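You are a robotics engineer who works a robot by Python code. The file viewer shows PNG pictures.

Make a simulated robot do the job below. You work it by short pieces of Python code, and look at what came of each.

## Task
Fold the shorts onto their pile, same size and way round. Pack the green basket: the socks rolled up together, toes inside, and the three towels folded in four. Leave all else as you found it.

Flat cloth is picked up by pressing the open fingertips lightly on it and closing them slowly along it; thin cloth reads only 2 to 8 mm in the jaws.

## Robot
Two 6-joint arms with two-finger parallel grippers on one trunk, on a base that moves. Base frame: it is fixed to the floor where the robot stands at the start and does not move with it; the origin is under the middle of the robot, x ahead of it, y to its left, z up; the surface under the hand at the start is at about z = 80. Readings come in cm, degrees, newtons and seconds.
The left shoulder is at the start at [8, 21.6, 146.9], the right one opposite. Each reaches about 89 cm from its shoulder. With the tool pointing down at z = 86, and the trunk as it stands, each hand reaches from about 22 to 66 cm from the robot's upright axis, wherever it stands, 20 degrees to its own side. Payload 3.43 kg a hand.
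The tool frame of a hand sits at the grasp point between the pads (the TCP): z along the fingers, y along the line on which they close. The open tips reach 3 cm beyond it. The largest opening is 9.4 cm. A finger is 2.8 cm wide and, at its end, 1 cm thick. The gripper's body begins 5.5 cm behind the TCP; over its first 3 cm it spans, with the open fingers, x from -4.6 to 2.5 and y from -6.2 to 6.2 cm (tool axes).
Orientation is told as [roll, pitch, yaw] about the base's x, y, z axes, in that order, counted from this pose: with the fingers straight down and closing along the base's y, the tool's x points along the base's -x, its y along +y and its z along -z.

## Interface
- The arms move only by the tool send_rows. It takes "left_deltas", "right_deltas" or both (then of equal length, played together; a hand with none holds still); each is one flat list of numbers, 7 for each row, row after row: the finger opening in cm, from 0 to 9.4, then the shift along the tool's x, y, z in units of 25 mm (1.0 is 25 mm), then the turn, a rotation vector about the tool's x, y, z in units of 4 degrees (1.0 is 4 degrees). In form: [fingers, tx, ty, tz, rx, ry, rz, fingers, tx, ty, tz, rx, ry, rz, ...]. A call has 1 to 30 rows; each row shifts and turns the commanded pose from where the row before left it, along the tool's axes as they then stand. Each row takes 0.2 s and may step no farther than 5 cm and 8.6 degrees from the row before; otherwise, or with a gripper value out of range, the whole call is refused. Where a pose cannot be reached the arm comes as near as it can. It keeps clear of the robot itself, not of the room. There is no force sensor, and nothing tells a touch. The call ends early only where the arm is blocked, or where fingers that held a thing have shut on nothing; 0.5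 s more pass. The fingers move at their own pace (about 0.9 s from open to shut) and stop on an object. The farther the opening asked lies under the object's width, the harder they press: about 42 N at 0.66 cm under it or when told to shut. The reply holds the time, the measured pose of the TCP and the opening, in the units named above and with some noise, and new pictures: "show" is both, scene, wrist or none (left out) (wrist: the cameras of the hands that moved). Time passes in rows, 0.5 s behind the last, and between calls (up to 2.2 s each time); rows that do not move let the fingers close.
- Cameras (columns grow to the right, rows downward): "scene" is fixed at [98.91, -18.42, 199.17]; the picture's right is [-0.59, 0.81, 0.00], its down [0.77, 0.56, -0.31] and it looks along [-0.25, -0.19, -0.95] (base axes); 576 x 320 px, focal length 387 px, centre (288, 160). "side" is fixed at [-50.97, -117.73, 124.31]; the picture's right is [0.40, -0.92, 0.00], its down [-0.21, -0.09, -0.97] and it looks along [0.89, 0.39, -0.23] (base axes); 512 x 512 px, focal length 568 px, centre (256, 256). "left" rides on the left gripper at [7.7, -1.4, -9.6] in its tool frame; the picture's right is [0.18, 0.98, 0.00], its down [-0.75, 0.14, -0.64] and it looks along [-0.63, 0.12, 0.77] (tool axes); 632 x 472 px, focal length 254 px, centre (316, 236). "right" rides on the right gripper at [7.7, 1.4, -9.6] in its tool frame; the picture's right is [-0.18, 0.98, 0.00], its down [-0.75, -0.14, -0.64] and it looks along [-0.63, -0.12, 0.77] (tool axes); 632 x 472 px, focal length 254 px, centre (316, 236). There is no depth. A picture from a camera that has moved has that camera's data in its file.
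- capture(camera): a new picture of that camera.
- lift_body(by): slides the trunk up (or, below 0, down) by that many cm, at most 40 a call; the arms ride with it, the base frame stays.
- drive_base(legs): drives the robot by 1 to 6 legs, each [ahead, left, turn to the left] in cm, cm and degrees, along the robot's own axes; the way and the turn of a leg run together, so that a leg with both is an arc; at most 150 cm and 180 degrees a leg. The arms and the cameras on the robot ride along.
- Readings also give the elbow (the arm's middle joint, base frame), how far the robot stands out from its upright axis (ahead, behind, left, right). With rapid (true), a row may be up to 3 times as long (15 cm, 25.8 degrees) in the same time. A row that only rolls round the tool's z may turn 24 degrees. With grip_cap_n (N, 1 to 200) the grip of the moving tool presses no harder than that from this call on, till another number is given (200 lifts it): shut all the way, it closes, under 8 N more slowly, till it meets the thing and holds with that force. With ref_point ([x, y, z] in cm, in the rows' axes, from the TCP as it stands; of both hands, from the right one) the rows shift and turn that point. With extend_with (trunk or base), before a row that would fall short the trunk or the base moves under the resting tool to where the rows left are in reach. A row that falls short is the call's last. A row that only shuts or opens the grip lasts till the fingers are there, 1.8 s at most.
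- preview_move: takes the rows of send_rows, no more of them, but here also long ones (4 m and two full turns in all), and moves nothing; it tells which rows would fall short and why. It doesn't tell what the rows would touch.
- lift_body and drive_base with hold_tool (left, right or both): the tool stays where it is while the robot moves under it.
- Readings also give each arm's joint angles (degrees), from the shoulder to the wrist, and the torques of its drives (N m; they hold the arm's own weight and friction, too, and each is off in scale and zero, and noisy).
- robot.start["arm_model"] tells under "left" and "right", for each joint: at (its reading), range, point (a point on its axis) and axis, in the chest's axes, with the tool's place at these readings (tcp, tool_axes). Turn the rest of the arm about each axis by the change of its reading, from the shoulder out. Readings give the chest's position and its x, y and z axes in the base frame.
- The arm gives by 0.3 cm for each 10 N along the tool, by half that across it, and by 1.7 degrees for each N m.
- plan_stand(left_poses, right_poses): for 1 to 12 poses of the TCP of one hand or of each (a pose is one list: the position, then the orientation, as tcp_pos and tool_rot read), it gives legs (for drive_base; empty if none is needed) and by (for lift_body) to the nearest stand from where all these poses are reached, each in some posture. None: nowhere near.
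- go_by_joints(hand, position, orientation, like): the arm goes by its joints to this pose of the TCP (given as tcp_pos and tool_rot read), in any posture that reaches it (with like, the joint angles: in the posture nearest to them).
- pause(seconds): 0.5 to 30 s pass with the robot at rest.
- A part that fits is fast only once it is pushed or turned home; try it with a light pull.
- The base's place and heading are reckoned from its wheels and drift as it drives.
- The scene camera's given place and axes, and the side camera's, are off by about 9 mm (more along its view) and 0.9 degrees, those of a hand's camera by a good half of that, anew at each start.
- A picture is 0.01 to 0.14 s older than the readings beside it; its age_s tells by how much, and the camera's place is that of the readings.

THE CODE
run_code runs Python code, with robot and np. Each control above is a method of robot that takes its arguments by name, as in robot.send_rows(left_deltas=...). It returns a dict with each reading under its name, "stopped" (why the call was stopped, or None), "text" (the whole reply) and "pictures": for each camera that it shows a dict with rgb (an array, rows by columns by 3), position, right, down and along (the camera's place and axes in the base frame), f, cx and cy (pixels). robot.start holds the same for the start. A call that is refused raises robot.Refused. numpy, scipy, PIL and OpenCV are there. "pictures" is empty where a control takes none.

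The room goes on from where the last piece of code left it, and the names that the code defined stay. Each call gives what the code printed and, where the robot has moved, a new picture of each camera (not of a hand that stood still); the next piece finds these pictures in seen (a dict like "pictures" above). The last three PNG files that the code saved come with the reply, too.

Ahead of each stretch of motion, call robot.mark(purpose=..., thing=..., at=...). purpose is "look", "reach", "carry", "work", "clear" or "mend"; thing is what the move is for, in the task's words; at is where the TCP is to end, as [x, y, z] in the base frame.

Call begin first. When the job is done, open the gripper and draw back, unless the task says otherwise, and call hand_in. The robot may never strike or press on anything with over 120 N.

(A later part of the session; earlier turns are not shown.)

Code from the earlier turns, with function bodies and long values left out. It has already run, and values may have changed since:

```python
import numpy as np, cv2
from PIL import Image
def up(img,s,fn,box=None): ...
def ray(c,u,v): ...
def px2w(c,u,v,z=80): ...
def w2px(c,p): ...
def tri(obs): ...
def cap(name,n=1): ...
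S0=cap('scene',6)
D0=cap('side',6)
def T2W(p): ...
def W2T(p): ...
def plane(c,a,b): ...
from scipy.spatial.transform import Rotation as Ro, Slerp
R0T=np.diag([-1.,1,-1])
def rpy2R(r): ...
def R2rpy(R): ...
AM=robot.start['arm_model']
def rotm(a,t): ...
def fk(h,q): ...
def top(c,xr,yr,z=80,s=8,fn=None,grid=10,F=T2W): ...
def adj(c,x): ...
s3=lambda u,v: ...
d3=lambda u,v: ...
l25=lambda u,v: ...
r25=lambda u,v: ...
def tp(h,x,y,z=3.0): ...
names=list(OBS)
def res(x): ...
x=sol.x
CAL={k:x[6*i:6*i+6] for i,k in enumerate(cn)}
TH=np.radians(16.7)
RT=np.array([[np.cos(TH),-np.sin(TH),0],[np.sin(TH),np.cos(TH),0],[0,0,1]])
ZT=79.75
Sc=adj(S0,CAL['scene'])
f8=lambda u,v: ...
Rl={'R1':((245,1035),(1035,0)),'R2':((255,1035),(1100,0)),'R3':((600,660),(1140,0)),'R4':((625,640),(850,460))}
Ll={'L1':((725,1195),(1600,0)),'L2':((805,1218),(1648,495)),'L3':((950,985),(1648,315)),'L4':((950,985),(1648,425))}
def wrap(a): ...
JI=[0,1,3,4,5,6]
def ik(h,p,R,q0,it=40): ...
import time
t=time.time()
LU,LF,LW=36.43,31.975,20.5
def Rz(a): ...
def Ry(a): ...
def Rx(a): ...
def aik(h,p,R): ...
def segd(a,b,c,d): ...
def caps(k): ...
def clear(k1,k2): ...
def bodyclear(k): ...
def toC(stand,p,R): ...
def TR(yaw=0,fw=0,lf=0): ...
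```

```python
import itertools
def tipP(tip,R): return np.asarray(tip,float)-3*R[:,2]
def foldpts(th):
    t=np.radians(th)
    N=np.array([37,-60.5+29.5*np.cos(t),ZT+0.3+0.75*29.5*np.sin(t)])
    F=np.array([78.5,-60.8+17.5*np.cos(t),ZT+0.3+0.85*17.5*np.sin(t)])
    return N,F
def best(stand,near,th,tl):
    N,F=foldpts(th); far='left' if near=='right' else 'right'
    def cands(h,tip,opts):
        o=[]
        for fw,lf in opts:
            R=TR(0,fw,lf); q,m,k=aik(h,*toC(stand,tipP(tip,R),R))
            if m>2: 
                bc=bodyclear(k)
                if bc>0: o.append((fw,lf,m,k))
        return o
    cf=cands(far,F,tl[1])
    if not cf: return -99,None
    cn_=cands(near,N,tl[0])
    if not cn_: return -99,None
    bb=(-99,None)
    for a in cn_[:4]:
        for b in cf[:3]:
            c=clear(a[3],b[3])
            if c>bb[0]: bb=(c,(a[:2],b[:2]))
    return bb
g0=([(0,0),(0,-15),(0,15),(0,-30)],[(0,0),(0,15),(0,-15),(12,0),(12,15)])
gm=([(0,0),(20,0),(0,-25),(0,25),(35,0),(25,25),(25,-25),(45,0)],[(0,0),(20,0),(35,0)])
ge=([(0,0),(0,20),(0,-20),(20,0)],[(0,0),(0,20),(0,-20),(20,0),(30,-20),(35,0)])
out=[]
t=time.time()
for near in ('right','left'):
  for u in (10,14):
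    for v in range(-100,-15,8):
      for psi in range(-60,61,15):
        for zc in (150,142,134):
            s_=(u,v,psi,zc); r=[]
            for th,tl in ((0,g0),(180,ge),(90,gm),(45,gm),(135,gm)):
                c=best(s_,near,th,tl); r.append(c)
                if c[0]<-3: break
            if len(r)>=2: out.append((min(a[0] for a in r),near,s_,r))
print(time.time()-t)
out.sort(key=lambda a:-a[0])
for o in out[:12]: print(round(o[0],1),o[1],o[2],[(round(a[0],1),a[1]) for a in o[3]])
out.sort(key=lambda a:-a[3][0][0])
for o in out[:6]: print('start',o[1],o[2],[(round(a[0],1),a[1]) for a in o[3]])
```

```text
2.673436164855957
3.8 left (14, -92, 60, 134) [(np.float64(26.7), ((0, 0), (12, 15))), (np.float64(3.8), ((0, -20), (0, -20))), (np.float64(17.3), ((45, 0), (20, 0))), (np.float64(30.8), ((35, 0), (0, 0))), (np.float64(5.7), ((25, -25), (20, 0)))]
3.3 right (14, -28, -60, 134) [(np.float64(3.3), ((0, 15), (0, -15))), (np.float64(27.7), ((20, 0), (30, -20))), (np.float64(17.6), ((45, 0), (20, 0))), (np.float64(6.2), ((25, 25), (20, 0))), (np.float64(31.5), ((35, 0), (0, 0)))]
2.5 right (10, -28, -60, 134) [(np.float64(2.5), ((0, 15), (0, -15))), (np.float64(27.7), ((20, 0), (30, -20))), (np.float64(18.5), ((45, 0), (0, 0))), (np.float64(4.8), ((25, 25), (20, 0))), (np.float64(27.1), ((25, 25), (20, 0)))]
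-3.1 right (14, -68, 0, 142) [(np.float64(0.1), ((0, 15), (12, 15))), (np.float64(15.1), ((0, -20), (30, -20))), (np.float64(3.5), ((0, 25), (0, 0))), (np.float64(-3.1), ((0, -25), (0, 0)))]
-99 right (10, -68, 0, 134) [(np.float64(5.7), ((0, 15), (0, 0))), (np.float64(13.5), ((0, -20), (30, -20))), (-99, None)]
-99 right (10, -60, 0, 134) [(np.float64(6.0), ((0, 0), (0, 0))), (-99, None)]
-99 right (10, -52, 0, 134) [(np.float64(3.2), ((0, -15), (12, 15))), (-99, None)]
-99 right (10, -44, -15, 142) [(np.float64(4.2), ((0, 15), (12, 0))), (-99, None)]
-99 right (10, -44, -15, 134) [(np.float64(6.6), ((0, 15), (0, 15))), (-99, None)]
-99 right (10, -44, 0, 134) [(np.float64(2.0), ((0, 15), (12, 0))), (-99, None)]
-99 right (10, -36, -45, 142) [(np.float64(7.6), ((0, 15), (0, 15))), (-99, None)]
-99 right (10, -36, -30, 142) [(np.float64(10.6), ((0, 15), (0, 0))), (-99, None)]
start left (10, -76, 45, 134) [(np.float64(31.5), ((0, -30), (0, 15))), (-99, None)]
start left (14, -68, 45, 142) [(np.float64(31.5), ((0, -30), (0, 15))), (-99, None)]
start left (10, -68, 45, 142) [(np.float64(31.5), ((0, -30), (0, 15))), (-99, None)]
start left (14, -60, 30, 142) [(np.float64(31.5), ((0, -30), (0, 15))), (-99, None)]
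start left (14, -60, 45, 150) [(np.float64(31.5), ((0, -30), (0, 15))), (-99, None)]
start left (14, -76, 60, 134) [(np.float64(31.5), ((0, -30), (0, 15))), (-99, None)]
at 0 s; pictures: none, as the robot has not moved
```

```python
def evalpair(stand,tl,Rl,tr,Rr):
    ql,ml,kl=aik('left',*toC(stand,tipP(tl,Rl),Rl)); qr,mr,kr=aik('right',*toC(stand,tipP(tr,Rr),Rr))
    return ml,mr,clear(kl,kr),min(bodyclear(kl),bodyclear(kr)),ql,qr,kl,kr
out=[]
for u in (9,12):
  for v in range(-44,-19,4):
    for psi in (-20,-25,-30,-35,-40,-45):
      for zc in (146,142,138,134):
        for dv in (20,24):
          A=(u,v,psi,zc);B=(u,v-dv,psi,zc)
          N0,F0=foldpts(0);N1,F1=foldpts(180)
          e0=evalpair(A,F0,TR(),N0,TR())
          if min(e0[:2])<2: continue
          e3=evalpair(B,F1,TR(0,12,10),N1,TR(0,0,20))
          if min(e3[:2])<2: continue
          bb=None
          for fw,lf in ((15,0),(25,0),(25,15),(35,0),(35,15),(15,15),(20,25)):
            e1=evalpair(A,[78.5,-60.8+dv/2,ZT+12],TR(0,10,0),[37,-60.5+dv/2,ZT+21],TR(0,fw,lf))
            if min(e1[:2])>2: bb=(fw,lf,e1);break
          if bb is None: continue
          sc=min(e0[0],e0[1],e3[0],e3[1],e0[2],e0[3]+3,bb[2][2],e3[2])
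          out.append((sc,A,dv,np.round(e0[:4],1),bb[:2],np.round(bb[2][:4],1),np.round(e3[:4],1)))
out.sort(key=lambda a:-a[0])
for o in out[:14]: print(o)
```

```text
(np.float64(3.5019026092368044), (12, -28, -45, 138), 24, array([25.9, 16.1,  4.1,  0.5]), (25, 0), array([13.7,  3.6, 11.7,  1.9]), array([ 6.4,  8.9, 26.1,  9.5]))
(np.float64(3.014805160171651), (12, -32, -40, 138), 24, array([25.7, 16.4,  3.1,  0. ]), (25, 0), array([13.4,  2.9, 10.2,  0.7]), array([10. ,  8.4, 25.4,  7.3]))
(np.float64(2.689194368041882), (12, -32, -45, 142), 24, array([25.9, 24.1,  4.7, -0.3]), (25, 0), array([18.3, 10. ,  9.8,  0.7]), array([ 6.5, 16.2, 26.1,  7.9]))
(np.float64(2.6833995834237356), (9, -36, -35, 138), 24, array([19.4, 18.2,  3.4, -0.3]), (25, 0), array([16.3,  2.3,  7.6,  0.3]), array([ 3. , 10.1, 25.3,  6.5]))
(np.float64(2.437497067394908), (9, -32, -45, 138), 24, array([26.2, 18.2,  2.8, -0.6]), (25, 0), array([14.5,  3.7,  8.5,  1.3]), array([ 8.2, 11.1, 24.8,  8.9]))
(np.float64(2.360201112553497), (12, -44, -20, 138), 24, array([20.4, 18.4,  2.8, -0.6]), (35, 0), array([15.8,  2.7,  6.8, -4.1]), array([ 8.4, 13.4, 23.4,  2. ]))
(np.float64(2.3111374045441124), (12, -36, -35, 138), 24, array([25.7, 17. ,  2.3, -0.5]), (20, 25), array([13.3,  3.9, 11.9,  2.5]), array([12.9,  9. , 24.4,  5.3]))
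(np.float64(2.2414993234071297), (9, -40, -30, 138), 24, array([18.1, 19.1,  3.2, -0.8]), (25, 15), array([16.5,  4. ,  8.1,  1. ]), array([ 4.9, 11.3, 24.2,  4.9]))
(np.float64(2.208853381564925), (12, -32, -45, 138), 20, array([23.7, 16.9,  2.2, -0.6]), (25, 0), array([12.7,  3.5, 10.7,  1.2]), array([ 6.4,  8.9, 26.1,  9.5]))
(np.float64(2.208853381564925), (12, -32, -45, 138), 24, array([23.7, 16.9,  2.2, -0.6]), (25, 0), array([11.8,  3.3,  9.6,  0.6]), array([17.9,  9.2, 24.5,  7.8]))
(np.float64(2.1495222283146056), (12, -40, -30, 142), 24, array([18.5, 25.1,  5.1, -0.9]), (25, 0), array([19.9,  7.9,  7.2, -1.5]), array([ 4. , 17.4, 25.7,  3.9]))
(np.float64(2.123770724899707), (12, -36, -40, 142), 24, array([26. , 24.8,  4.2, -0.9]), (25, 0), array([18.2,  9.2,  8.2, -0.5]), array([ 9.5, 16.4, 25.3,  6. ]))
(np.float64(1.9559088551197625), (9, -28, -45, 134), 24, array([21.9, 10.2,  2. ,  0.4]), (35, 0), array([10.5,  2.2, 11.6,  1.9]), array([ 6.9,  4.3, 25.2, 10.7]))
(np.float64(1.9519427505460953), (9, -44, -25, 138), 24, array([15.9, 20.5,  3.5, -1. ]), (25, 15), array([16.9,  4.2,  6.3,  0.2]), array([ 6.1, 13.3, 23.2,  3.8]))
at 0 s; pictures: none, as the robot has not moved
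```

```python
out=[]
for u in (12,14):
  for v in range(-40,-15,3):
    for psi in (-15,-20,-25,-30,-35):
      for zc in (146.9,143,140,137):
        for dv in (26,):
          A=(u,v,psi,zc);B=(u,v-dv,psi,zc)
          N0,F0=np.array([37.5,-32,ZT+.3]),np.array([78.5,-43.5,ZT+.3]);N1,F1=np.array([37.5,-89,ZT+1]),np.array([78.5,-78,ZT+1])
          e0=evalpair(A,F0,TR(),N0,TR())
          if min(e0[:2])<2: continue
          e3=evalpair(B,F1,TR(0,20,0),N1,TR(0,0,20))
          if min(e3[:2])<2: continue
          bb=None
          for fw,lf in ((15,0),(25,0),(25,15),(35,0),(35,15),(15,15),(20,25)):
            e1=evalpair(A,[78.5,-60.8+dv/2,ZT+12],TR(0,10,0),[37.5,-60.5+dv/2,ZT+21],TR(0,fw,lf))
            if min(e1[:2])>2: bb=(fw,lf,e1);break
          if bb is None: continue
          sc=min(e0[0],e0[1],e3[0],e3[1],e0[2],bb[2][2],e3[2])
          out.append((round(sc,1),A,dv,np.round(e0[:4],1),bb[:2],np.round(bb[2][:4],1),np.round(e3[:4],1)))
out.sort(key=lambda a:-a[0])
for o in out[:14]: print(*o)
```

```text
8.3 (14, -28, -30, 140) 26 [ 9.1 18.5  8.9  2.2] (20, 25) [20.7  2.9 16.3  2. ] [11.   8.3 24.7  5.5]
8.3 (14, -28, -35, 143) 26 [ 8.3 24.  10.2  2.2] (25, 0) [23.4  3.6 13.   1.3] [10.3 14.1 24.7  6.5]
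8.1 (12, -28, -35, 140) 26 [ 9.8 18.9  8.1  2. ] (25, 0) [20.4  2.5 12.2  1.6] [13.2  9.8 24.7  7.2]
8.0 (14, -40, -20, 143) 26 [ 8.  25.1  8.2  0.8] (25, 0) [23.2  4.8  8.  -2.1] [17.3 19.9 23.1  1.4]
7.9 (12, -31, -30, 140) 26 [ 8.4 18.9  7.9  1.8] (20, 25) [20.8  4.6 14.2  2.6] [13.4 10.1 24.3  5.3]
7.8 (14, -31, -35, 143) 26 [14.4 24.3  7.8  1.5] (25, 0) [21.6  4.5 11.5  0.6] [18.4 15.1 24.6  5.4]
7.7 (14, -37, -25, 143) 26 [10.7 24.7  7.7  1. ] (25, 0) [22.5  3.9  9.2 -1.2] [18.1 17.6 23.6  2.5]
7.7 (14, -34, -30, 143) 26 [12.8 24.5  7.7  1.2] (25, 0) [22.   3.8 10.4 -0.3] [18.5 16.  24.2  3.8]
7.7 (14, -34, -35, 146.9) 26 [ 7.7 32.2 11.   0.8] (15, 0) [26.9  9.2  8.9  0.8] [13.3 23.1 24.7  4.9]
7.4 (12, -37, -30, 143) 26 [10.7 25.7  7.4  0.5] (25, 0) [22.5  8.1  8.3 -0.7] [19.6 18.  23.2  4.1]
7.4 (12, -31, -35, 143) 26 [ 7.4 24.7  9.4  1.5] (25, 0) [23.5  7.  10.9  1. ] [12.5 15.8 24.6  6.2]
7.2 (12, -34, -35, 143) 26 [12.8 25.4  7.2  0.7] (25, 0) [21.9  8.4  9.3  0.1] [20.  16.9 23.6  5.4]
7.2 (14, -37, -35, 146.9) 26 [12.5 29.1  9.  -0.2] (15, 0) [25.7  8.3  7.2 -0.1] [20.2 24.5 23.9  4.4]
7.1 (12, -40, -25, 143) 26 [ 8.1 26.2  7.9  0.2] (25, 0) [23.2  8.6  7.1 -1.4] [18.6 19.8 22.7  3.1]
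at 0 s; pictures: none, as the robot has not moved
```

```python
from scipy.interpolate import PchipInterpolator, CubicSpline
from scipy.spatial.transform import RotationSpline
HS=('left','right')
class G: pass
g=G(); g.r=robot.start; g.dr=np.zeros(3); g.cmd={}; g.grip={'left':9.4,'right':9.4}
# table frame <-> odometry frame (dr: drift, in the table frame: p_true = Rz(dth) p + d)
def O2T(p): return (np.asarray(p,float)@RT)@Rz(g.dr[2]).T+[g.dr[0],g.dr[1],0]
def T2O(p): return ((np.asarray(p,float)-[g.dr[0],g.dr[1],0])@Rz(g.dr[2]))@RT.T
def RO2T(R): return Rz(g.dr[2])@RT.T@R
def RT2O(R): return RT@Rz(g.dr[2]).T@R
def meas(h,r=None):
    r=r or g.r; return np.array(r[h+'_tcp_pos'],float),rpy2R(r[h+'_tool_rot'])
def sync(hs=HS,n=4):
    rs=[robot.capture(camera='side') for i in range(n)]
    rs=[r for r in rs if 'left_tcp_pos' in r] or [g.r]
    for h in hs:
        ms=[meas(h,r) for r in rs]
        g.cmd[h]=(np.mean([m[0] for m in ms],0),Ro.from_matrix([m[1] for m in ms]).mean().as_matrix())
def stand(r=None):
    r=r or g.r; c=O2T(r['chest position']); ax=RO2T(np.array(r['chest axes']).T)
    return (c[0],c[1],np.degrees(np.arctan2(ax[1,0],ax[0,0])),c[2])
def tipT(h,cmd=True):
    p,R=g.cmd[h] if cmd else meas(h); return O2T(p+3*R[:,2]),RO2T(R)
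def status():
    r=g.r; print('t',r['t'],'stopped',r['stopped'],'stand',np.round(stand(),1))
    for h in HS:
        p,R=tipT(h,False); pc,Rc=tipT(h)
        print(' ',h,'tip',p.round(2),'err',(p-pc).round(2),'rpy',R2rpy(R).round(1),'open',r[h+'_opening'],'q',r[h+'_joint angles'],'tq',r[h+'_joint torques'])
def mark(purpose,thing,at): robot.mark(purpose=purpose,thing=thing,at=[float(round(a,1)) for a in T2O(at)])
def plan(left=None,right=None,v=18,w=34,n=None,ease=True):
    """waypoints (tip, R, grip) in the table frame; None entries keep the last value"""
    W={}; K=max(len(a) for a in (left,right) if a)
    for h,a in (('left',left),('right',right)):
        if not a: continue
        p,R=tipT(h); L=[(p,R,g.grip[h])]
        for i in range(K):
            e=a[i] if i<len(a) and a[i] is not None else (None,None,None)
            L.append(tuple(L[-1][j] if e[j] is None else (np.asarray(e[j],float) if j<2 else e[j]) for j in range(3)))
        W[h]=L
    T=[0]
    for i in range(K):
        d=0.02
        for L in W.values():
            d=max(d,np.linalg.norm((L[i+1][0]-3*L[i+1][1][:,2])-(L[i][0]-3*L[i][1][:,2]))/v,np.degrees(Ro.from_matrix(L[i][1].T@L[i+1][1]).magnitude())/w,abs(L[i+1][2]-L[i][2])/12)
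        T.append(T[-1]+d)
    T=np.array(T)
    N=n or max(2,int(np.ceil(T[-1]/0.2+(2 if ease else 0))))
    while True:
        sp=np.ones(N)
        if ease and N>=5: sp[0]=0.35;sp[1]=0.75;sp[-1]=0.25;sp[-2]=0.65
        ts=np.cumsum(sp)/sp.sum()*T[-1]; out={}; ok=True
        for h,L in W.items():
            Pp=PchipInterpolator(T,np.array([l[0] for l in L]))(ts)
            Gg=np.interp(ts,T,[l[2] for l in L])
            qs=Ro.from_matrix([l[1] for l in L]).as_quat()
            for i in range(1,len(qs)):
                if qs[i]@qs[i-1]<0: qs[i]*=-1
            Rr=Ro.from_quat(PchipInterpolator(T,qs)(ts)).as_matrix()
            out[h]=[(Pp[i],Rr[i],Gg[i]) for i in range(N)]
            pp,RR=L[0][0],L[0][1]
            for p,R,_ in out[h]:
                if np.linalg.norm((p-3*R[:,2])-(pp-3*RR[:,2]))>4.9 or np.degrees(Ro.from_matrix(RR.T@R).magnitude())>8.5: ok=False
                pp,RR=p,R
        if ok: return out
        N+=1
def lowest(p,R,o):
    return min((p+R@[sx*1.4,sy*(o/2+t),0])[2] for sx in(-1,1) for sy in(-1,1) for t in (0,1))
def check(pl,st_=None,verbose=False):
    s_=st_ or stand(); N=len(next(iter(pl.values()))); res_=[]; Q=[]
    for i in range(N):
        ks={};row=[];qq=[]
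        for h in HS:
            p,R=pl[h][i][:2] if h in pl else tipT(h)
            q,m,k=aik(h,*toC(s_,tipP(p,R),R)); ks[h]=k; row.append(m); qq.append(q)
        row+=[clear(ks['left'],ks['right']),bodyclear(ks['left']),bodyclear(ks['right']),min(lowest(*pl[h][i]) for h in pl)-ZT,min(ks[h]['e'][2] for h in HS)+s_[3]-ZT]
        res_.append(row); Q.append(qq)
        if verbose: print(i,np.round(row,1),qq[0].round(0),qq[1].round(0))
    res_=np.array(res_); Q=np.array(Q)
    print('rows',N,'min [margL margR arms bodyL bodyR tip elbow]',res_.min(0).round(1),'at',res_.argmin(0),'max dq',np.abs(np.diff(Q,axis=0)).max().round(0) if N>1 else 0)
    return res_.min(0)
def rows_of(h,seq):
    p0,R0_=g.cmd[h]; rows=[]; poses=[]
    for p,R,o in seq:
        Rw=RT2O(R); pw=T2O(p)-3*Rw[:,2]
        rows.append([float(np.clip(o,0,9.4))]+list(R0_.T@(pw-p0)/2.5)+list(np.degrees(Ro.from_matrix(R0_.T@Rw).as_rotvec())/4))
        p0,R0_=pw,Rw; poses.append((pw,Rw,o))
    return rows,poses
def preview(pl):
    kw={h+'_deltas':[float(a) for r in rows_of(h,s)[0][:30] for a in r] for h,s in pl.items()}
    print(robot.preview_move(**kw)['text'])
def run(pl,**kw):
    N=len(next(iter(pl.values()))); nch=int(np.ceil(N/30)); cuts=np.linspace(0,N,nch+1).round().astype(int)
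    for a,b in zip(cuts[:-1],cuts[1:]):
        args={};ps={}
        for h,s in pl.items():
            rows,ps[h]=rows_of(h,s[a:b]); args[h+'_deltas']=[float(x_) for r in rows for x_ in r]
        g.r=robot.send_rows(**args,**kw)
        for h in pl: g.cmd[h]=ps[h][-1][:2]; g.grip[h]=ps[h][-1][2]
        if g.r['stopped']:
            print('STOPPED',g.r['text']); sync(list(pl)); return False
    return True
def go(left=None,right=None,force=False,kw={},**k):
    pl=plan(left,right,**k); m=check(pl)
    if not force and (min(m[:2])<0.5 or m[2]<-1): raise RuntimeError('plan not safe')
    return run(pl,**kw)
def leg_to(u,v,psi,frm=None):
    s_=frm or stand(); d=(Rz(-s_[2])@[u-s_[0],v-s_[1],0])[:2]; th=np.radians(psi-s_[2])
    if abs(th)>1e-4:
        V=np.array([[np.sin(th),-(1-np.cos(th))],[1-np.cos(th),np.sin(th)]])/th; d=np.linalg.solve(V,d)
    return [float(d[0]),float(d[1]),float(np.degrees(th))]
def drive(u,v,psi,**kw):
    g.r=robot.drive_base(legs=[leg_to(u,v,psi)],**kw); sync(); status()
def lift(z,**kw):
    g.r=robot.lift_body(by=float(z-stand()[3]),**kw); sync(); status()
def cam(name,n=3):
    c=adj(cap(name,n),CAL[name])
    if name in HS: # into the true world frame
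        c['position']=T2W(O2T(c['position']))
        for k in ('right','down','along'): c[k]=RT@RO2T(c[k])
    return c
def pT(c,u,v,z=ZT): return W2T(px2w(c,u,v,z))
print(robot.capture(camera='side').keys())
sync(); status(); print(leg_to(13.5,-31,-32))
```

```text
dict_keys(['stopped', 'text', 'taken', 'pictures'])
t 0.0 stopped None stand [  0.   -0.  -16.7 146.9]
  left tip [52.71 -2.92 98.82] err [0. 0. 0.] rpy [ -0.   -0.1 -16.7] open 9.4 q [-12.0, 16.1, 0.0, 97.4, -0.1, -113.4, 12.0] tq [-0.64, 15.01, -0.99, 7.16, 0.03, -0.08, 0.13]
  right tip [ 39.03 -47.4   89.81] err [0. 0. 0.] rpy [ -0.   -0.1 -16.6] open 9.4 q [16.4, 14.7, 0.0, 82.9, 0.0, -97.6, -16.4] tq [0.25, 10.0, -0.19, 5.53, 0.0, -0.07, -0.01]
[25.12420497042925, -22.737759363965353, -15.300000000000002]
at 0 s; pictures: none, as the robot has not moved
```

```python
def sync(hs=HS):
    for h in hs: g.cmd[h]=meas(h)
mark('reach','shorts',[37.5,-32,83])
drive(13.5,-31,-32)
lift(142)
print(g.r['text'])
```

```text
t 3.1 stopped None stand [ 13.1 -31.  -32.8 146.9]
  left tip [ 62.96 -48.41  98.84] err [0. 0. 0.] rpy [  0.   -0.2 -32.7] open 9.4 q [-12.0, 16.1, 0.0, 97.3, -0.1, -113.3, 12.0] tq [-1.08, 14.94, -0.96, 7.79, 0.16, 0.03, 0.08]
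  right tip [ 37.49 -87.37  89.91] err [0. 0. 0.] rpy [  0.   -0.1 -32.7] open 9.4 q [16.4, 14.8, 0.0, 82.9, 0.1, -97.6, -16.4] tq [0.25, 9.92, -0.21, 5.78, -0.03, 0.08, -0.02]
t 4.3 stopped None stand [ 13.1 -31.2 -32.8 142. ]
  left tip [ 63.02 -48.54  94.04] err [0. 0. 0.] rpy [ -0.   -0.2 -32.8] open 9.4 q [-12.0, 16.2, 0.0, 97.4, -0.1, -113.4, 12.0] tq [-1.12, 15.0, -0.98, 7.36, 0.08, -0.04, 0.16]
  right tip [ 37.54 -87.49  84.98] err [0. 0. 0.] rpy [  0.   -0.1 -32.7] open 9.4 q [16.3, 14.8, 0.0, 82.9, 0.0, -97.6, -16.4] tq [0.23, 9.86, -0.25, 5.31, -0.01, 0.09, 0.0]
t: 4.3
left_tcp_pos: [74.3, -28.38, 97.04]
left_tool_rot: [0.0, -0.2, -16.1]
left_opening: 9.4
left_joint angles: [-12.0, 16.2, 0.0, 97.4, -0.1, -113.4, 12.0]
left_joint torques: [-1.12, 15.0, -0.98, 7.36, 0.08, -0.04, 0.16]
left_elbow: [47.3, -14.0, 108.3]
right_tcp_pos: [61.09, -73.01, 87.98]
right_tool_rot: [0.0, -0.1, -16.0]
right_opening: 9.4
right_joint angles: [16.3, 14.8, 0.0, 82.9, 0.0, -97.6, -16.4]
right_joint torques: [0.23, 9.86, -0.25, 5.31, -0.01, 0.09, 0.0]
right_elbow: [34.1, -55.9, 107.9]
trunk travel left (down, up): [-75.2, 8.8]
robot x, y, heading: [21.46, -26.03, -16.1]
stands out: [56.0, 40.0, 36.0, 40.0]
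chest position: [21.53, -26.08, 142.02]
chest axes: [[0.961, -0.2766, 0.0002], [0.2766, 0.961, -0.0001], [-0.0002, 0.0002, 1.0]]
at 4 s; pictures: scene, right, left, side
```

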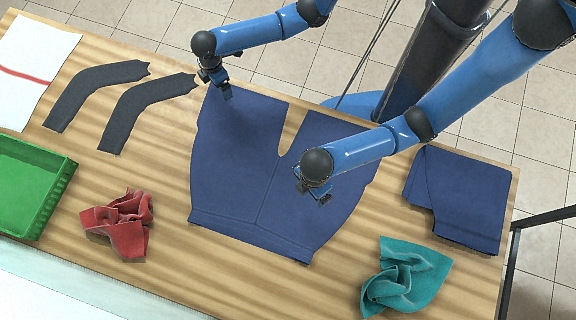

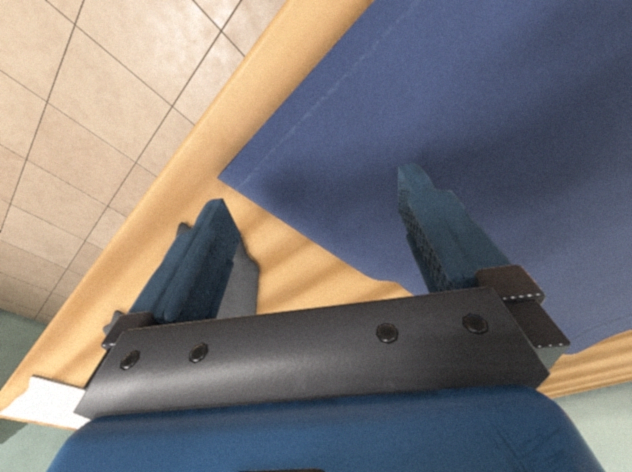

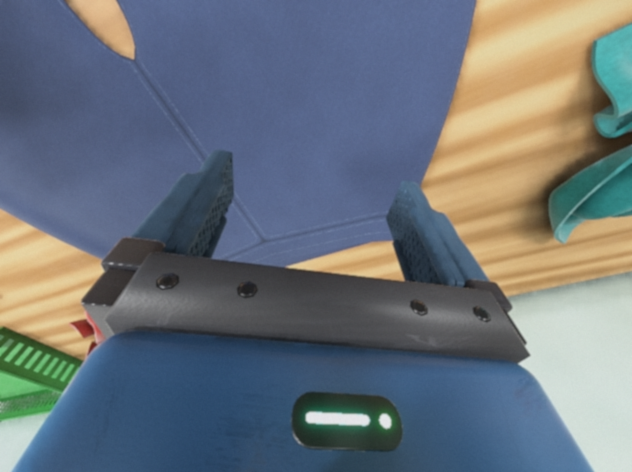

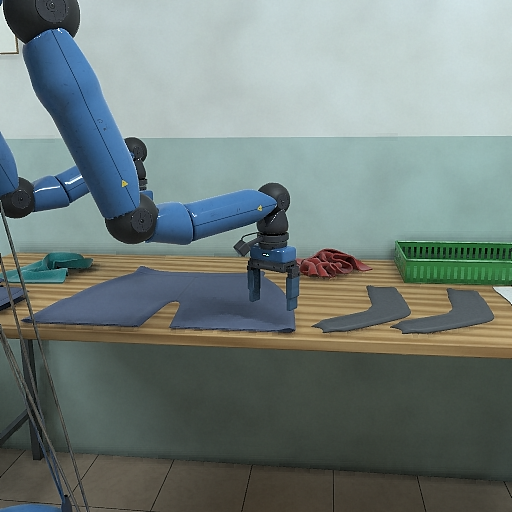

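```python
S1=cam('scene',5); L1=cam('left'); R1=cam('right'); D1=cam('side')
print('C',pT(L1,131,59,80.3),'wc',pT(L1,263,241,80.4),'E',pT(R1,219,178,80.4),'t1',pT(L1,595,40,80.1))
print('ref C [52.9 -60.5] wc [75.8 -60.6] E [34.2 -92.2] t1 [66.6 -23.6]')
a=top(S1,(25,95),(-100,15),z=80.3,s=12,fn='t1.png',grid=5)
a=top(S1,(25,70),(-30,15),z=82.1,s=22,fn='t2.png',grid=5)
def overlay(c,fn,s=3,box=None,hs=HS):
    im=cv2.resize(c['rgb'],None,fx=s,fy=s,interpolation=cv2.INTER_CUBIC)
    for h in hs:
        p,R=tipT(h,False); o=g.r[h+'_opening']
        for sy in(-1,1):
            q=[w2px(c,T2W(p+R@[sx*1.4,sy*(o/2+t),0]))*s for sx,t in((-1,0),(1,0),(1,1),(-1,1))]
            cv2.polylines(im,[np.int32(np.round(np.array(q)*16))],True,(255,255,0),1,cv2.LINE_AA,4)
    if box: im=im[int(box[1]*s):int(box[3]*s),int(box[0]*s):int(box[2]*s)]
    Image.fromarray(im).save(fn)
overlay(S1,'a.png',7,(170,20,370,220))
```

```text
C [ 52.28555763 -61.62376691  80.3       ] wc [ 75.00011326 -61.59051754  80.4       ] E [ 33.44783948 -92.81255887  80.4       ] t1 [ 66.14238831 -24.57015239  80.1       ]
ref C [52.9 -60.5] wc [75.8 -60.6] E [34.2 -92.2] t1 [66.6 -23.6]
at 4 s; pictures: t1.png, t2.png, a.png
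```

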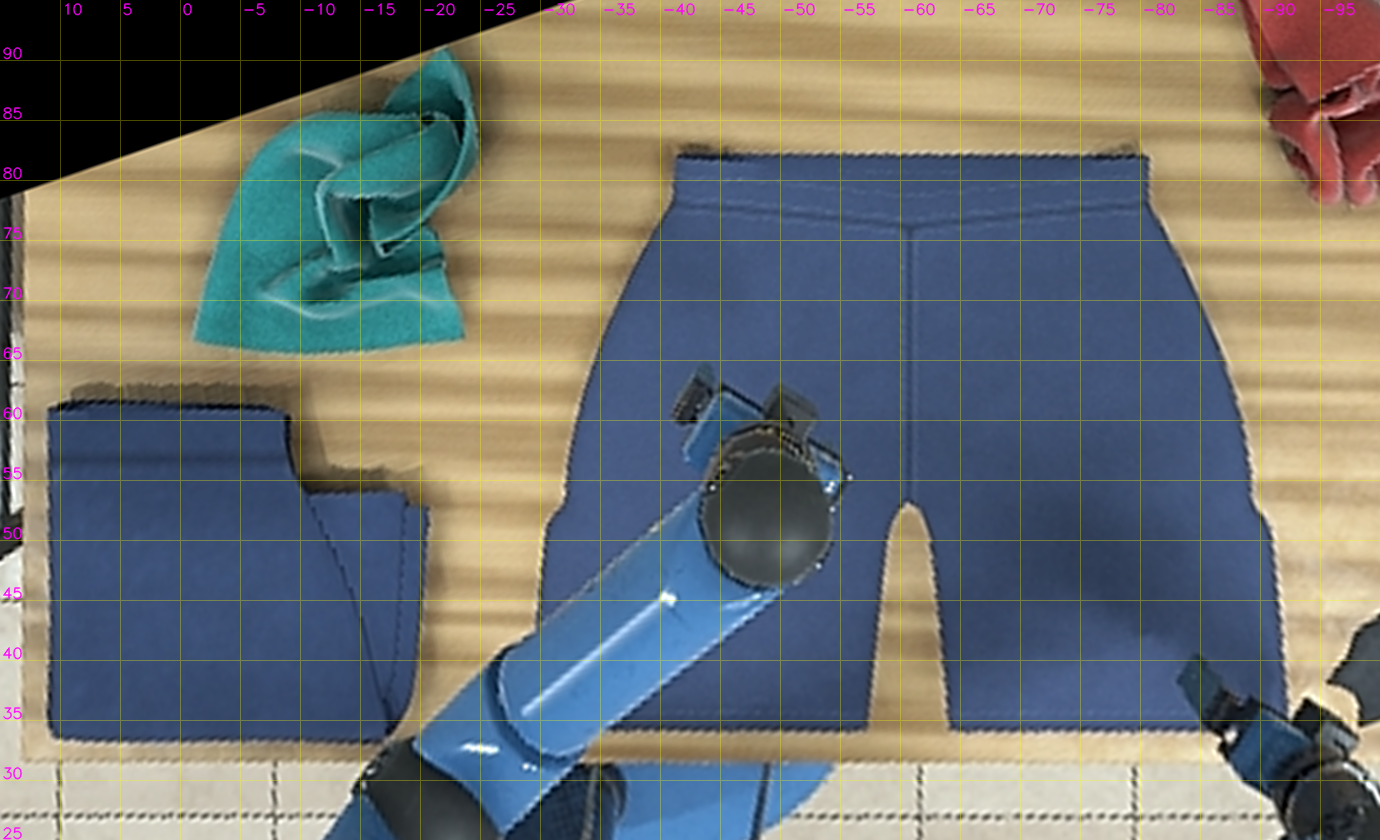

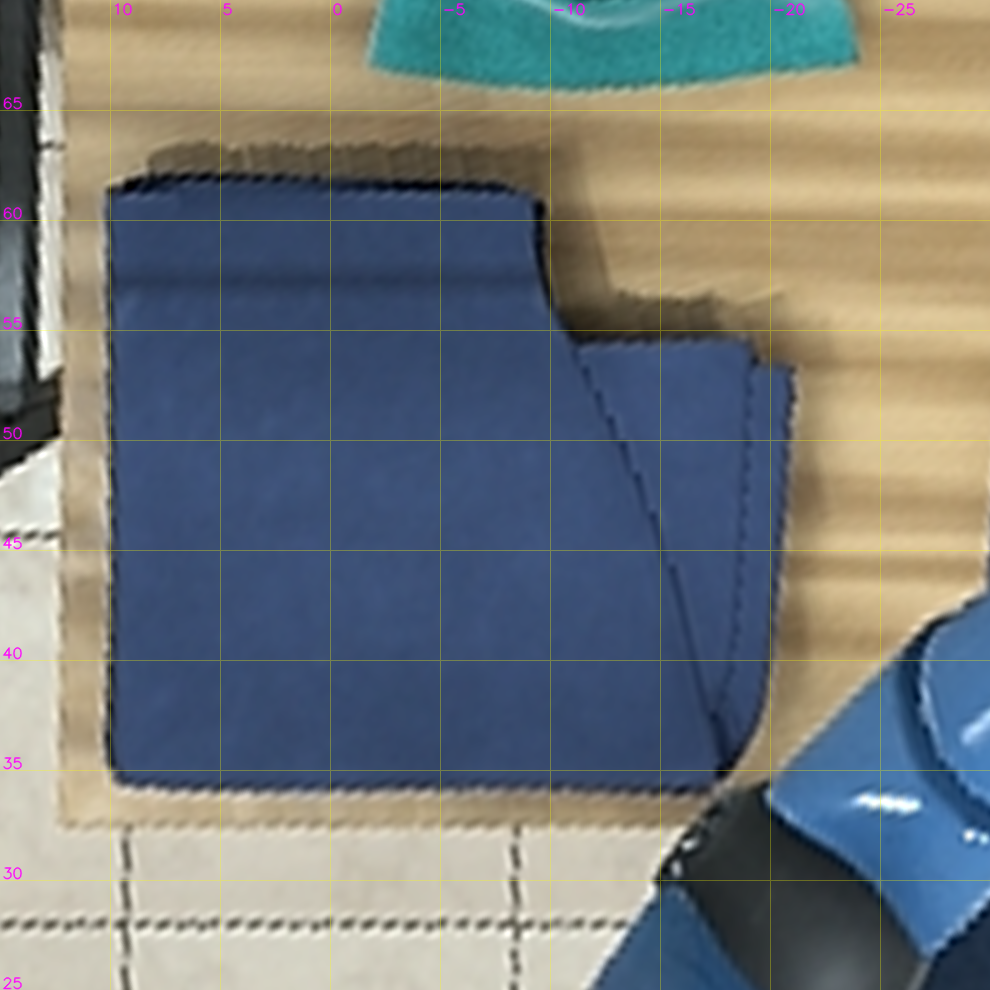

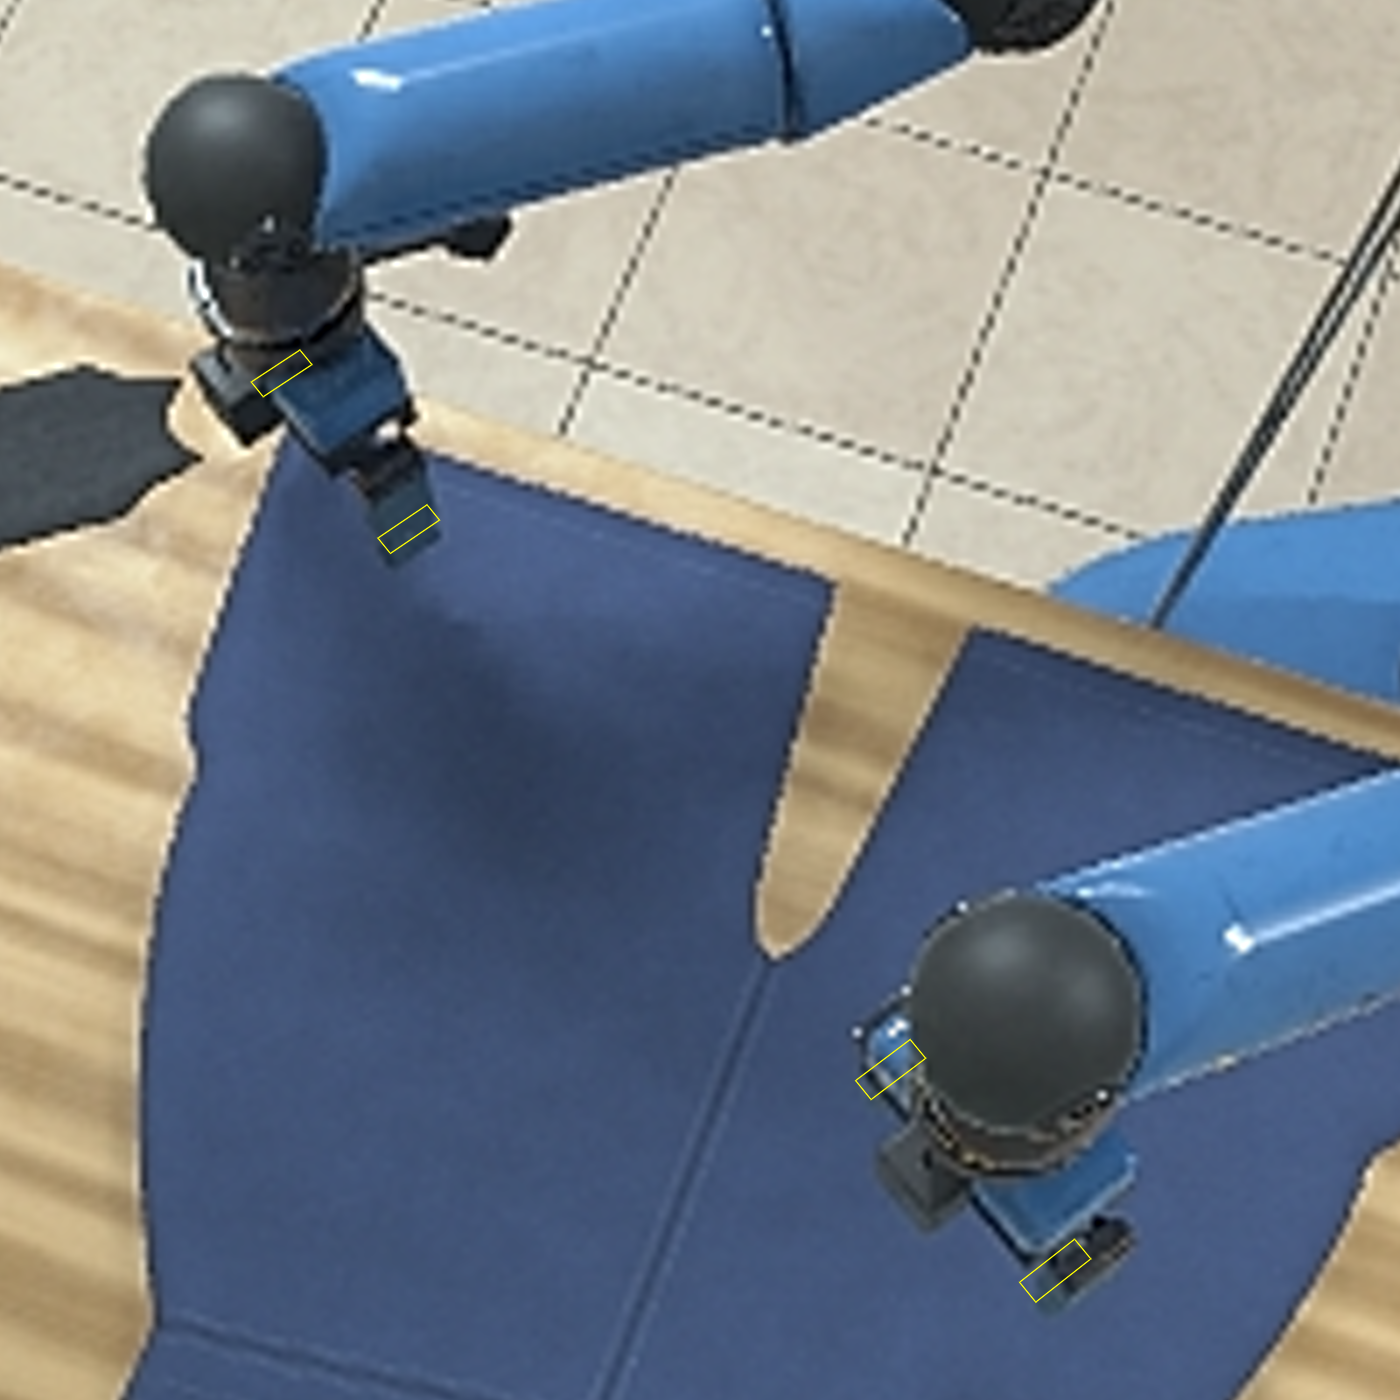

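```python
def fixdrift(pairs,rot=True):
    """pairs: (seen by a hand camera with the present drift, true)"""
    A=np.array([p[0][:2] for p in pairs]);B=np.array([p[1][:2] for p in pairs]); a,b=A.mean(0),B.mean(0); th=0
    if rot and len(pairs)>1:
        A0,B0=A-a,B-b; th=np.degrees(np.arctan2((A0[:,0]*B0[:,1]-A0[:,1]*B0[:,0]).sum(),(A0*B0).sum()+300))
    M=Rz(th)[:2,:2]; t=b-M@a
    g.dr=np.r_[M@g.dr[:2]+t,g.dr[2]+th]; print('drift',g.dr.round(2),'shift',(b-a).round(2),round(th,2),'resid',(A@M.T+t-B).round(2).tolist())
fixdrift([(pT(L1,131,59,80.3),[52.9,-60.6]),(pT(L1,263,241,80.4),[75.9,-60.7]),(pT(R1,219,178,80.4),[34.2,-92.2]),(pT(L1,595,40,80.1),[66.6,-23.6])])
A=stand(); print(A)
def orbit(s_,c,a):
    d=Rz(a)@[s_[0]-c[0],s_[1]-c[1],0]; return (c[0]+d[0],c[1]+d[1],s_[2]+a,s_[3])
print('grasp',np.round(evalpair(A,[78.5,-44,ZT+.3],TR(),[37.5,-32,ZT+.3],TR())[:4],1))
for oN,oF in ((18,10),(16,10),(15,10)):
    a=2*np.degrees(np.arctan((oN-oF)/41)); uc=78.5+oF*41/(oN-oF); B=orbit(A,(uc,-60.6),a); print(oN,oF,np.round(B,1))
    for fw,lf in ((15,0),(25,0),(20,15),(30,10)):
        print('  top',fw,lf,np.round(evalpair(A,[78.5,-60.6+oF,ZT+10],TR(-a/2,10,0),[37.5,-60.6+oN,ZT+17],TR(-a/2,fw,lf))[:4],1))
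    print('  end',np.round(evalpair(B,[78.5,-74,ZT+1.5],TR(0,15,25),[37.5,-86,ZT+1.5],TR(0,0,25))[:4],1),np.round(evalpair(B,[78.5,-81,ZT+2],TR(0,15,25),[37.5,-93,ZT+2],TR(0,0,25))[:4],1))
pl=plan(left=[([72,-45,91],TR(-10),7),([78.5,-44,85],TR(),5),([78.5,-44,84],TR(),5)],right=[([39,-62,88],TR(-15),7),([37.5,-36,85.5],TR(),5),([37.5,-32,84],TR(),5)],v=22)
check(pl); preview(pl)
```

```text
drift [0.4  0.61 0.27] shift [0.68 0.87] 0.27 resid [[0.07, -0.17], [-0.21, 0.07], [0.08, 0.15], [0.06, -0.05]]
(np.float64(13.672527009482925), np.float64(-30.4983176693929), np.float64(-32.487225390266524), np.float64(142.02))
grasp [10.5 22.4  8.6  1.8]
18 10 [ 10.9 -76.3 -10.4 142. ]
  top 15 0 [27.   7.   7.4  0.5]
  top 25 0 [27.  10.2  9.1 -0.5]
  top 20 15 [27.   9.9  9.6  1.6]
  top 30 10 [27.   8.2 10.8  0.5]
  end [-6.7 29.  20.7  3.2] [-20.4  20.7  21.9   0.9]
16 10 [ 10.6 -69.9 -15.8 142. ]
  top 15 0 [27.   7.6  8.5  1. ]
  top 25 0 [27.   9.1 10.2  0.2]
  top 20 15 [27.   9.5 10.9  2. ]
  top 30 10 [27.   7.6 12.   1.1]
  end [-12.3  22.   22.    2.3] [-28.3  14.6  23.1   1.7]
15 10 [ 10.7 -66.7 -18.6 142. ]
  top 15 0 [27.   7.8  9.2  1.3]
  top 25 0 [27.   8.6 10.8  0.5]
  top 20 15 [27.   9.4 11.6  2. ]
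  top 30 10 [27.   7.3 12.6  1.3]
  end [-15.1  18.8  22.6   2.4] [-32.2  12.2  23.5   2.7]
rows 15 min [margL margR arms bodyL bodyR tip elbow] [ 2.1  7.8  5.2 11.1  1.2  4.2 25.9] at [ 0  6 14  0 14 14 11] max dq 8.0
right hand would fall short: row 13, 14, 15 (row 13: the arm would meet the robot's body; short by 2.5 cm and 0.0 degrees; no clear posture reaches the last pose from here; it does with the base 0.0 cm ahead and 10.0 to the left; it does with the tool turned by [14.0, 26.0, 0.0] degrees about the base axes; with extend_with the robot looks for a place from which the rows are in reach)
at 4 s; pictures: scene, side
```

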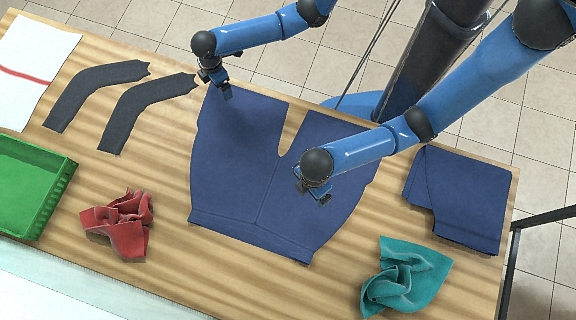

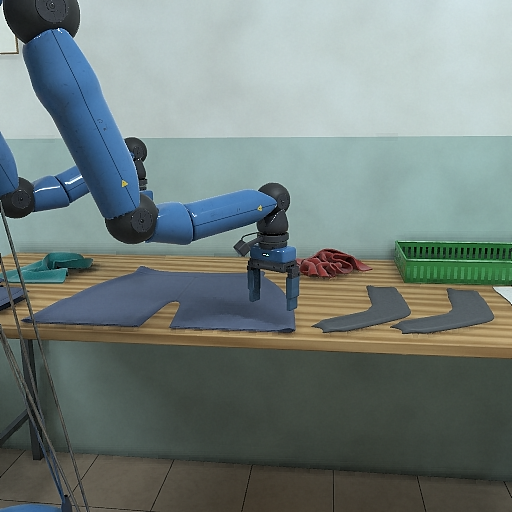

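```python
def pv(left=None,right=None,show=True):
    kw={}
    for h,a in (('left',left),('right',right)):
        if a: kw[h+'_deltas']=[float(x_) for r in rows_of(h,[(np.array(p,float),R,o) for p,R,o in a])[0] for x_ in r]
    t=robot.preview_move(**kw)['text']
    return t
Lw=[([72,-45,91],TR(-10),5),([78.5,-44,80.3],TR(),5)]
for nm,tip,R in (('plain',[37.5,-32,80.1],TR()),('yaw30',[37.5,-32,80.1],TR(30)),('yaw-30',[37.5,-32,80.1],TR(-30)),('yaw90',[37.5,-32,80.1],TR(90)),('u39',[39,-32,80.1],TR()),('u41',[41,-32,80.1],TR()),('v34',[37.5,-34.5,80.1],TR()),('fw-10',[37.5,-32,80.1],TR(0,-10)),('fw-20',[37.5,-32,80.1],TR(0,-20)),('lf15',[37.5,-32,80.1],TR(0,0,15)),('lf-15',[37.5,-32,80.1],TR(0,0,-15))):
    q,m,k=aik('right',*toC(stand(),tipP(tip,R),R))
    print(nm,q.round(0),'e',k['e'].round(1),'w',k['w'].round(1),pv(Lw,[([42,-50,86],TR(),5),(tip,R,5)])[:150])
```

```text
plain [-69.  -0.   0.  93.   0. -93.  36.] e [  9.3 -18.2 -36.2] w [ 20.9  11.5 -38.4] right hand would fall short: row 2 (row 2: the arm would meet the robot's body; short by 5.8 cm and 0.0 degrees; no clear posture reaches the last pos
yaw30 [-69.  -0.   0.  93.   0. -93.   6.] e [  9.3 -18.2 -36.2] w [ 20.9  11.5 -38.4] right hand would fall short: row 2 (row 2: the arm would meet the robot's body; short by 5.8 cm and 9.0 degrees; no clear posture reaches the last pos
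yaw-30 [-69.  -0.   0.  93.   0. -93.  66.] e [  9.3 -18.2 -36.2] w [ 20.9  11.5 -38.4] right hand would fall short: row 2 (row 2: the arm would meet the robot's body; short by 5.8 cm and 9.0 degrees; no clear posture reaches the last pos
yaw90 [-69.  -0.   0.  93.   0. -93. -54.] e [  9.3 -18.2 -36.2] w [ 20.9  11.5 -38.4] right hand would fall short: row 2 (row 2: the arm would meet the robot's body; short by 5.8 cm and 27.0 degrees; no clear posture reaches the last po
u39 [-67.   2.   0.  91.   0. -92.  35.] e [  9.9 -17.1 -36.1] w [ 22.2  12.3 -38.4] right hand would fall short: row 2 (row 2: the arm would meet the robot's body; short by 5.1 cm and 0.0 degrees; no clear posture reaches the last pos
u41 [-66.   5.   0.  87.   0. -92.  33.] e [ 10.7 -15.6 -35.8] w [ 23.9  13.4 -38.4] right hand would fall short: row 2 (row 2: the arm would meet the robot's body; short by 4.7 cm and 0.0 degrees; no clear posture reaches the last pos
v34 [-65.  -2.   0.  95.   0. -93.  33.] e [  8.9 -19.6 -36.3] w [ 22.2   9.4 -38.4] right hand would fall short: row 2 (row 2: the arm would meet the robot's body; short by 3.4 cm and 0.0 degrees; no clear posture reaches the last pos
fw-10 [ -65.    5.    0.   86.    5. -100.   33.] e [ 10.9 -15.1 -35.7] w [ 24.3  13.7 -38.8] right hand would fall short: row 2 (row 2: the arm would meet the robot's body; short by 5.8 cm and 2.0 degrees; no clear posture reaches the last pos
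fw-20 [ -62.   11.    0.   76.   10. -105.   31.] e [ 13.  -12.1 -34.8] w [ 27.7  15.8 -39.8] right hand would fall short: row 2 (row 2: the arm would meet the robot's body; short by 5.0 cm and 5.0 degrees; no clear posture reaches the last pos
lf15 [-60.  -5.   0.  97.  13. -85.  27.] e [  8.2 -21.2 -36.4] w [ 24.2   6.4 -39.2] every row is in reach
lf-15 [ -76.    6.    0.   84.  -11. -100.   42.] e [  9.8 -14.1 -35.6] w [ 17.6  16.7 -39.2] right hand would fall short: row 2 (row 2: the arm would meet the robot's body; short by 9.4 cm and 7.0 degrees; no clear posture reaches the last pos
at 4 s; pictures: scene, side
```

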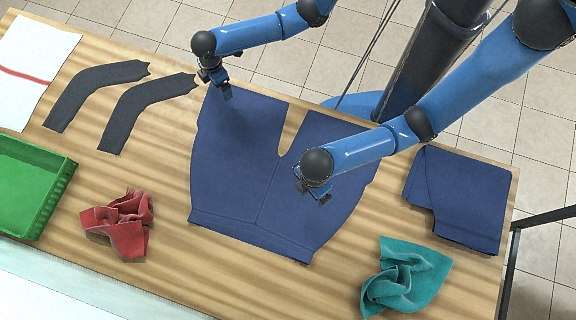

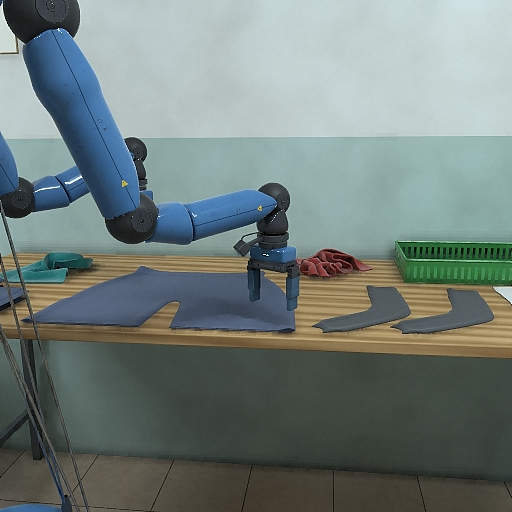

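```python
s_=stand()
def C2T(p,s=None):
    s=s or stand(); return Rz(s[2])@np.asarray(p,float)+[s[0],s[1],s[3]]
Laway=[(C2T([45,40,-52]),TR(s_[2]),5),(C2T([30,55,-52]),TR(s_[2]),5),(C2T([30,55,-52]),TR(s_[2]),5)]
for zw in (-38.4,-28):
  for xw in (18,22,26,30,34,38,44):
    lo,hi=-15,35
    for i in range(6):
        m=(lo+hi)/2; R=TR(s_[2],35 if zw>-30 else 0,0); R=Rz(s_[2])@TR(0,0,0) if zw<-30 else Rz(s_[2])@TR(0,25,35)
        tip=C2T([xw,m,zw])+23.5*R[:,2]
        t=pv(Laway,[(C2T([45,-25,-55]),R,5),(C2T([45,-20,-55]),R,5),(tip,R,5)])
        if 'every row' in t: lo=m
        else: hi=m; why=t
    tip=C2T([xw,lo,zw])+23.5*R[:,2]; q,m,k=aik('right',*toC(s_,tipP(tip,R),R))
    print(zw,xw,round(lo,1),q.round(0),k['e'].round(1),why[28:100])
```

```text
-38.4 18 -15 [-33. -37.   0. 121.   0. -83.  33.] [ -8. -32. -31.]  row 3 (row 3: the arm would meet the robot's body; short by 0.7 cm and 
-38.4 22 4.5 [-62.  -9.   0. 102.   0. -93.  62.] [  6.9 -23.6 -36.3]  row 3 (row 3: the arm would meet the robot's body; short by 0.6 cm and 
-38.4 26 10.0 [-60.   1.   0.  91.   0. -93.  60.] [ 10.2 -17.7 -36.1]  row 3 (row 3: the arm would meet the robot's body; short by 1.4 cm and 
-38.4 30 12.3 [-57.   8.   0.  83.   0. -91.  57.] [ 12.7 -14.3 -35.4]  row 3 (row 3: the arm would meet the robot's body; short by 0.6 cm and 
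-38.4 34 18.6 [-57.  21.   0.  65.   0. -86.  57.] [ 16.9  -7.8 -32.5]  row 3 (row 3: the arm would meet the robot's body; short by 0.6 cm and 
-38.4 38 24.8 [-57.  40.   0.  33.   0. -73.  57.] [ 22.1   0.3 -25.5]  row 3 (row 3: the arm would meet the robot's body; short by 0.7 cm and 
-38.4 44 22.5 [-51.  50.   0.  13.   0. -63.  51.] [ 27.    1.7 -20.5]  row 3 (row 3: the arm is stretched; short by 0.9 cm and 0.0 degrees; no
-28 18 -2.5 [-62. -21.   0. 131.  -6. -67.  62.] [  3.5 -30.1 -35.1]  row 3 (row 3: the arm would meet the robot's body; short by 0.4 cm and 
-28 22 3.8 [-61.  -9.   0. 121.  -5. -69.  61.] [  7.  -23.2 -36.4]  row 3 (row 3: the arm would meet the robot's body; short by 0.9 cm and 
-28 26 8.4 [-59.   1.   0. 111.  -3. -69.  59.] [ 10.1 -18.1 -36.2]  row 3 (row 3: the arm would meet the robot's body; short by 0.5 cm and 
-28 30 12.3 [-57.   9.   0. 101.  -2. -67.  57.] [ 13.  -13.8 -35.2]  row 3 (row 3: the arm would meet the robot's body; short by 0.7 cm and 
-28 34 18.6 [-57.  21.   0.  84.  -2. -62.  57.] [ 16.8  -8.  -32.6]  row 3 (row 3: the arm would meet the robot's body; short by 0.8 cm and 
-28 38 24.8 [-57.  34.   0.  63.  -2. -54.  58.] [ 20.6  -2.  -28. ]  row 3 (row 3: the arm would meet the robot's body; short by 0.9 cm and 
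-28 44 28.0 [-54.  50.   0.  33.   1. -40.  54.] [ 25.7   2.9 -20.3]  row 3 (row 3: the arm would meet the robot's body; short by 0.3 cm and
at 4 s; pictures: scene, side
```

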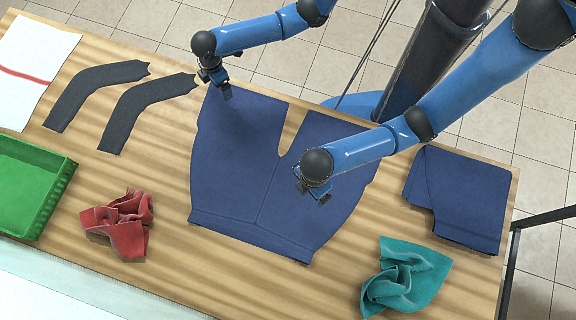

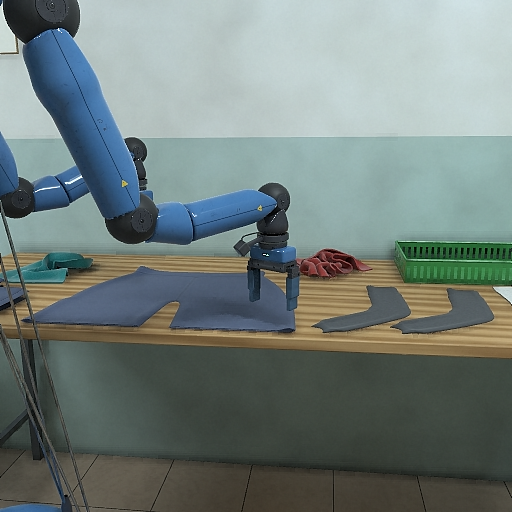

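```python
_aik=aik
def aik(h,p,R):
    q,m,k=_aik(h,p,R)
    m=min(m,q[0]+56.5)
    if q[1]<-20: m=min(m,(q[0]+56.5)-(-20-q[1])*1.8)
    return q,m,k
out=[]
for u in (10,12,13.7):
  for v in range(-32,-13,2):
    for psi in (-20,-25,-28,-32.5,-36):
      for zc in (142,139,136):
          A=(u,v,psi,zc)
          e0=evalpair(A,[78,-43.5,ZT+.3],TR(),[38,-32.5,ZT+.3],TR())
          if min(e0[:2])<2: continue
          e1=evalpair(A,[78,-50.6,ZT+10],TR(-11,10,0),[38,-42.6,ZT+17],TR(-11,20,15))
          out.append((round(min(e0[0],e0[1],e1[1]+3),1),A,np.round(e0[:4],1),np.round(e1[:4],1),np.round(orbit(A,(130,-60.6),22),1)))
out.sort(key=lambda a:-a[0])
for o in out[:12]: print(*o)
```

```text
4.0 (13.7, -20, -32.5, 136) [ 4.1  5.1 10.7  3.1] [15.2  1.  13.3  2.8] [  7.  -66.5 -10.5 136. ]
3.8 (12, -20, -36, 136) [ 4.1  3.9 10.1  3.2] [16.2  0.8 12.5  3.7] [  5.4 -67.2 -14.  136. ]
3.0 (13.7, -20, -36, 136) [10.   3.   9.1  3. ] [21.7  0.7 12.8  3.2] [  7.  -66.5 -14.  136. ]
2.8 (12, -22, -32.5, 136) [3.6 2.8 9.9 3.1] [16.3  2.3 11.9  3.1] [  6.1 -69.  -10.5 136. ]
2.4 (13.7, -20, -36, 139) [ 2.4  3.  12.4  3.3] [16.   7.  13.6  2.9] [  7.  -66.5 -14.  139. ]
2.3 (13.7, -18, -36, 136) [ 4.4  6.5 11.1  3.3] [14.9 -0.7 14.   3.5] [  6.2 -64.7 -14.  136. ]
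at 4 s; pictures: none, as the robot has not moved
```

```python
def aik(h,p,R):
    q,m,k=_aik(h,p,R)
    m=min(m,q[0]+np.interp(q[1],[-37,-21,-9,1,8],[33,61,61.5,60,57]))
    return q,m,k
mark('reach','shorts',[38,-32.3,83])
drive(13.7,-23.5,-32.5)
pl=plan(left=[([72,-43,91],TR(-12,5),7),([78,-43.7,85],TR(0,11),5),([78,-43.7,83],TR(0,11),5)],right=[([39,-58,87],TR(-15),7),([38,-36,85],TR(),5),([38,-32.3,83],TR(),5)],v=22)
check(pl); preview(pl)
print(pv([([72,-45,91],TR(-10),5),([78,-43.7,80],TR(0,11),5),([78,-50,89],TR(-11,15),5)],[([42,-50,86],TR(),5),([38,-32,80],TR(),5),([38,-43,97],TR(-11,20,15),5)]))
```

```text
t 6.0 stopped None stand [ 13.7 -23.  -32.5 142. ]
  left tip [ 63.54 -40.28  93.99] err [0. 0. 0.] rpy [ -0.1  -0.2 -32.5] open 9.4 q [-12.0, 16.1, 0.0, 97.3, -0.1, -113.3, 12.0] tq [-0.82, 14.92, -1.03, 7.44, 0.14, 0.06, 0.11]
  right tip [ 38.27 -79.34  85.11] err [0. 0. 0.] rpy [ -0.1  -0.1 -32.4] open 9.4 q [16.4, 14.7, 0.0, 83.0, 0.0, -97.7, -16.4] tq [0.33, 9.91, -0.34, 5.66, -0.09, 0.11, 0.01]
rows 13 min [margL margR arms bodyL bodyR tip elbow] [ 2.7  4.2  5.7 11.1  3.   3.  25.9] at [ 0 12 12  0 12 12 12] max dq 8.0
every row is in reach
every row is in reach
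at 6 s; pictures: scene, right, left, side
```

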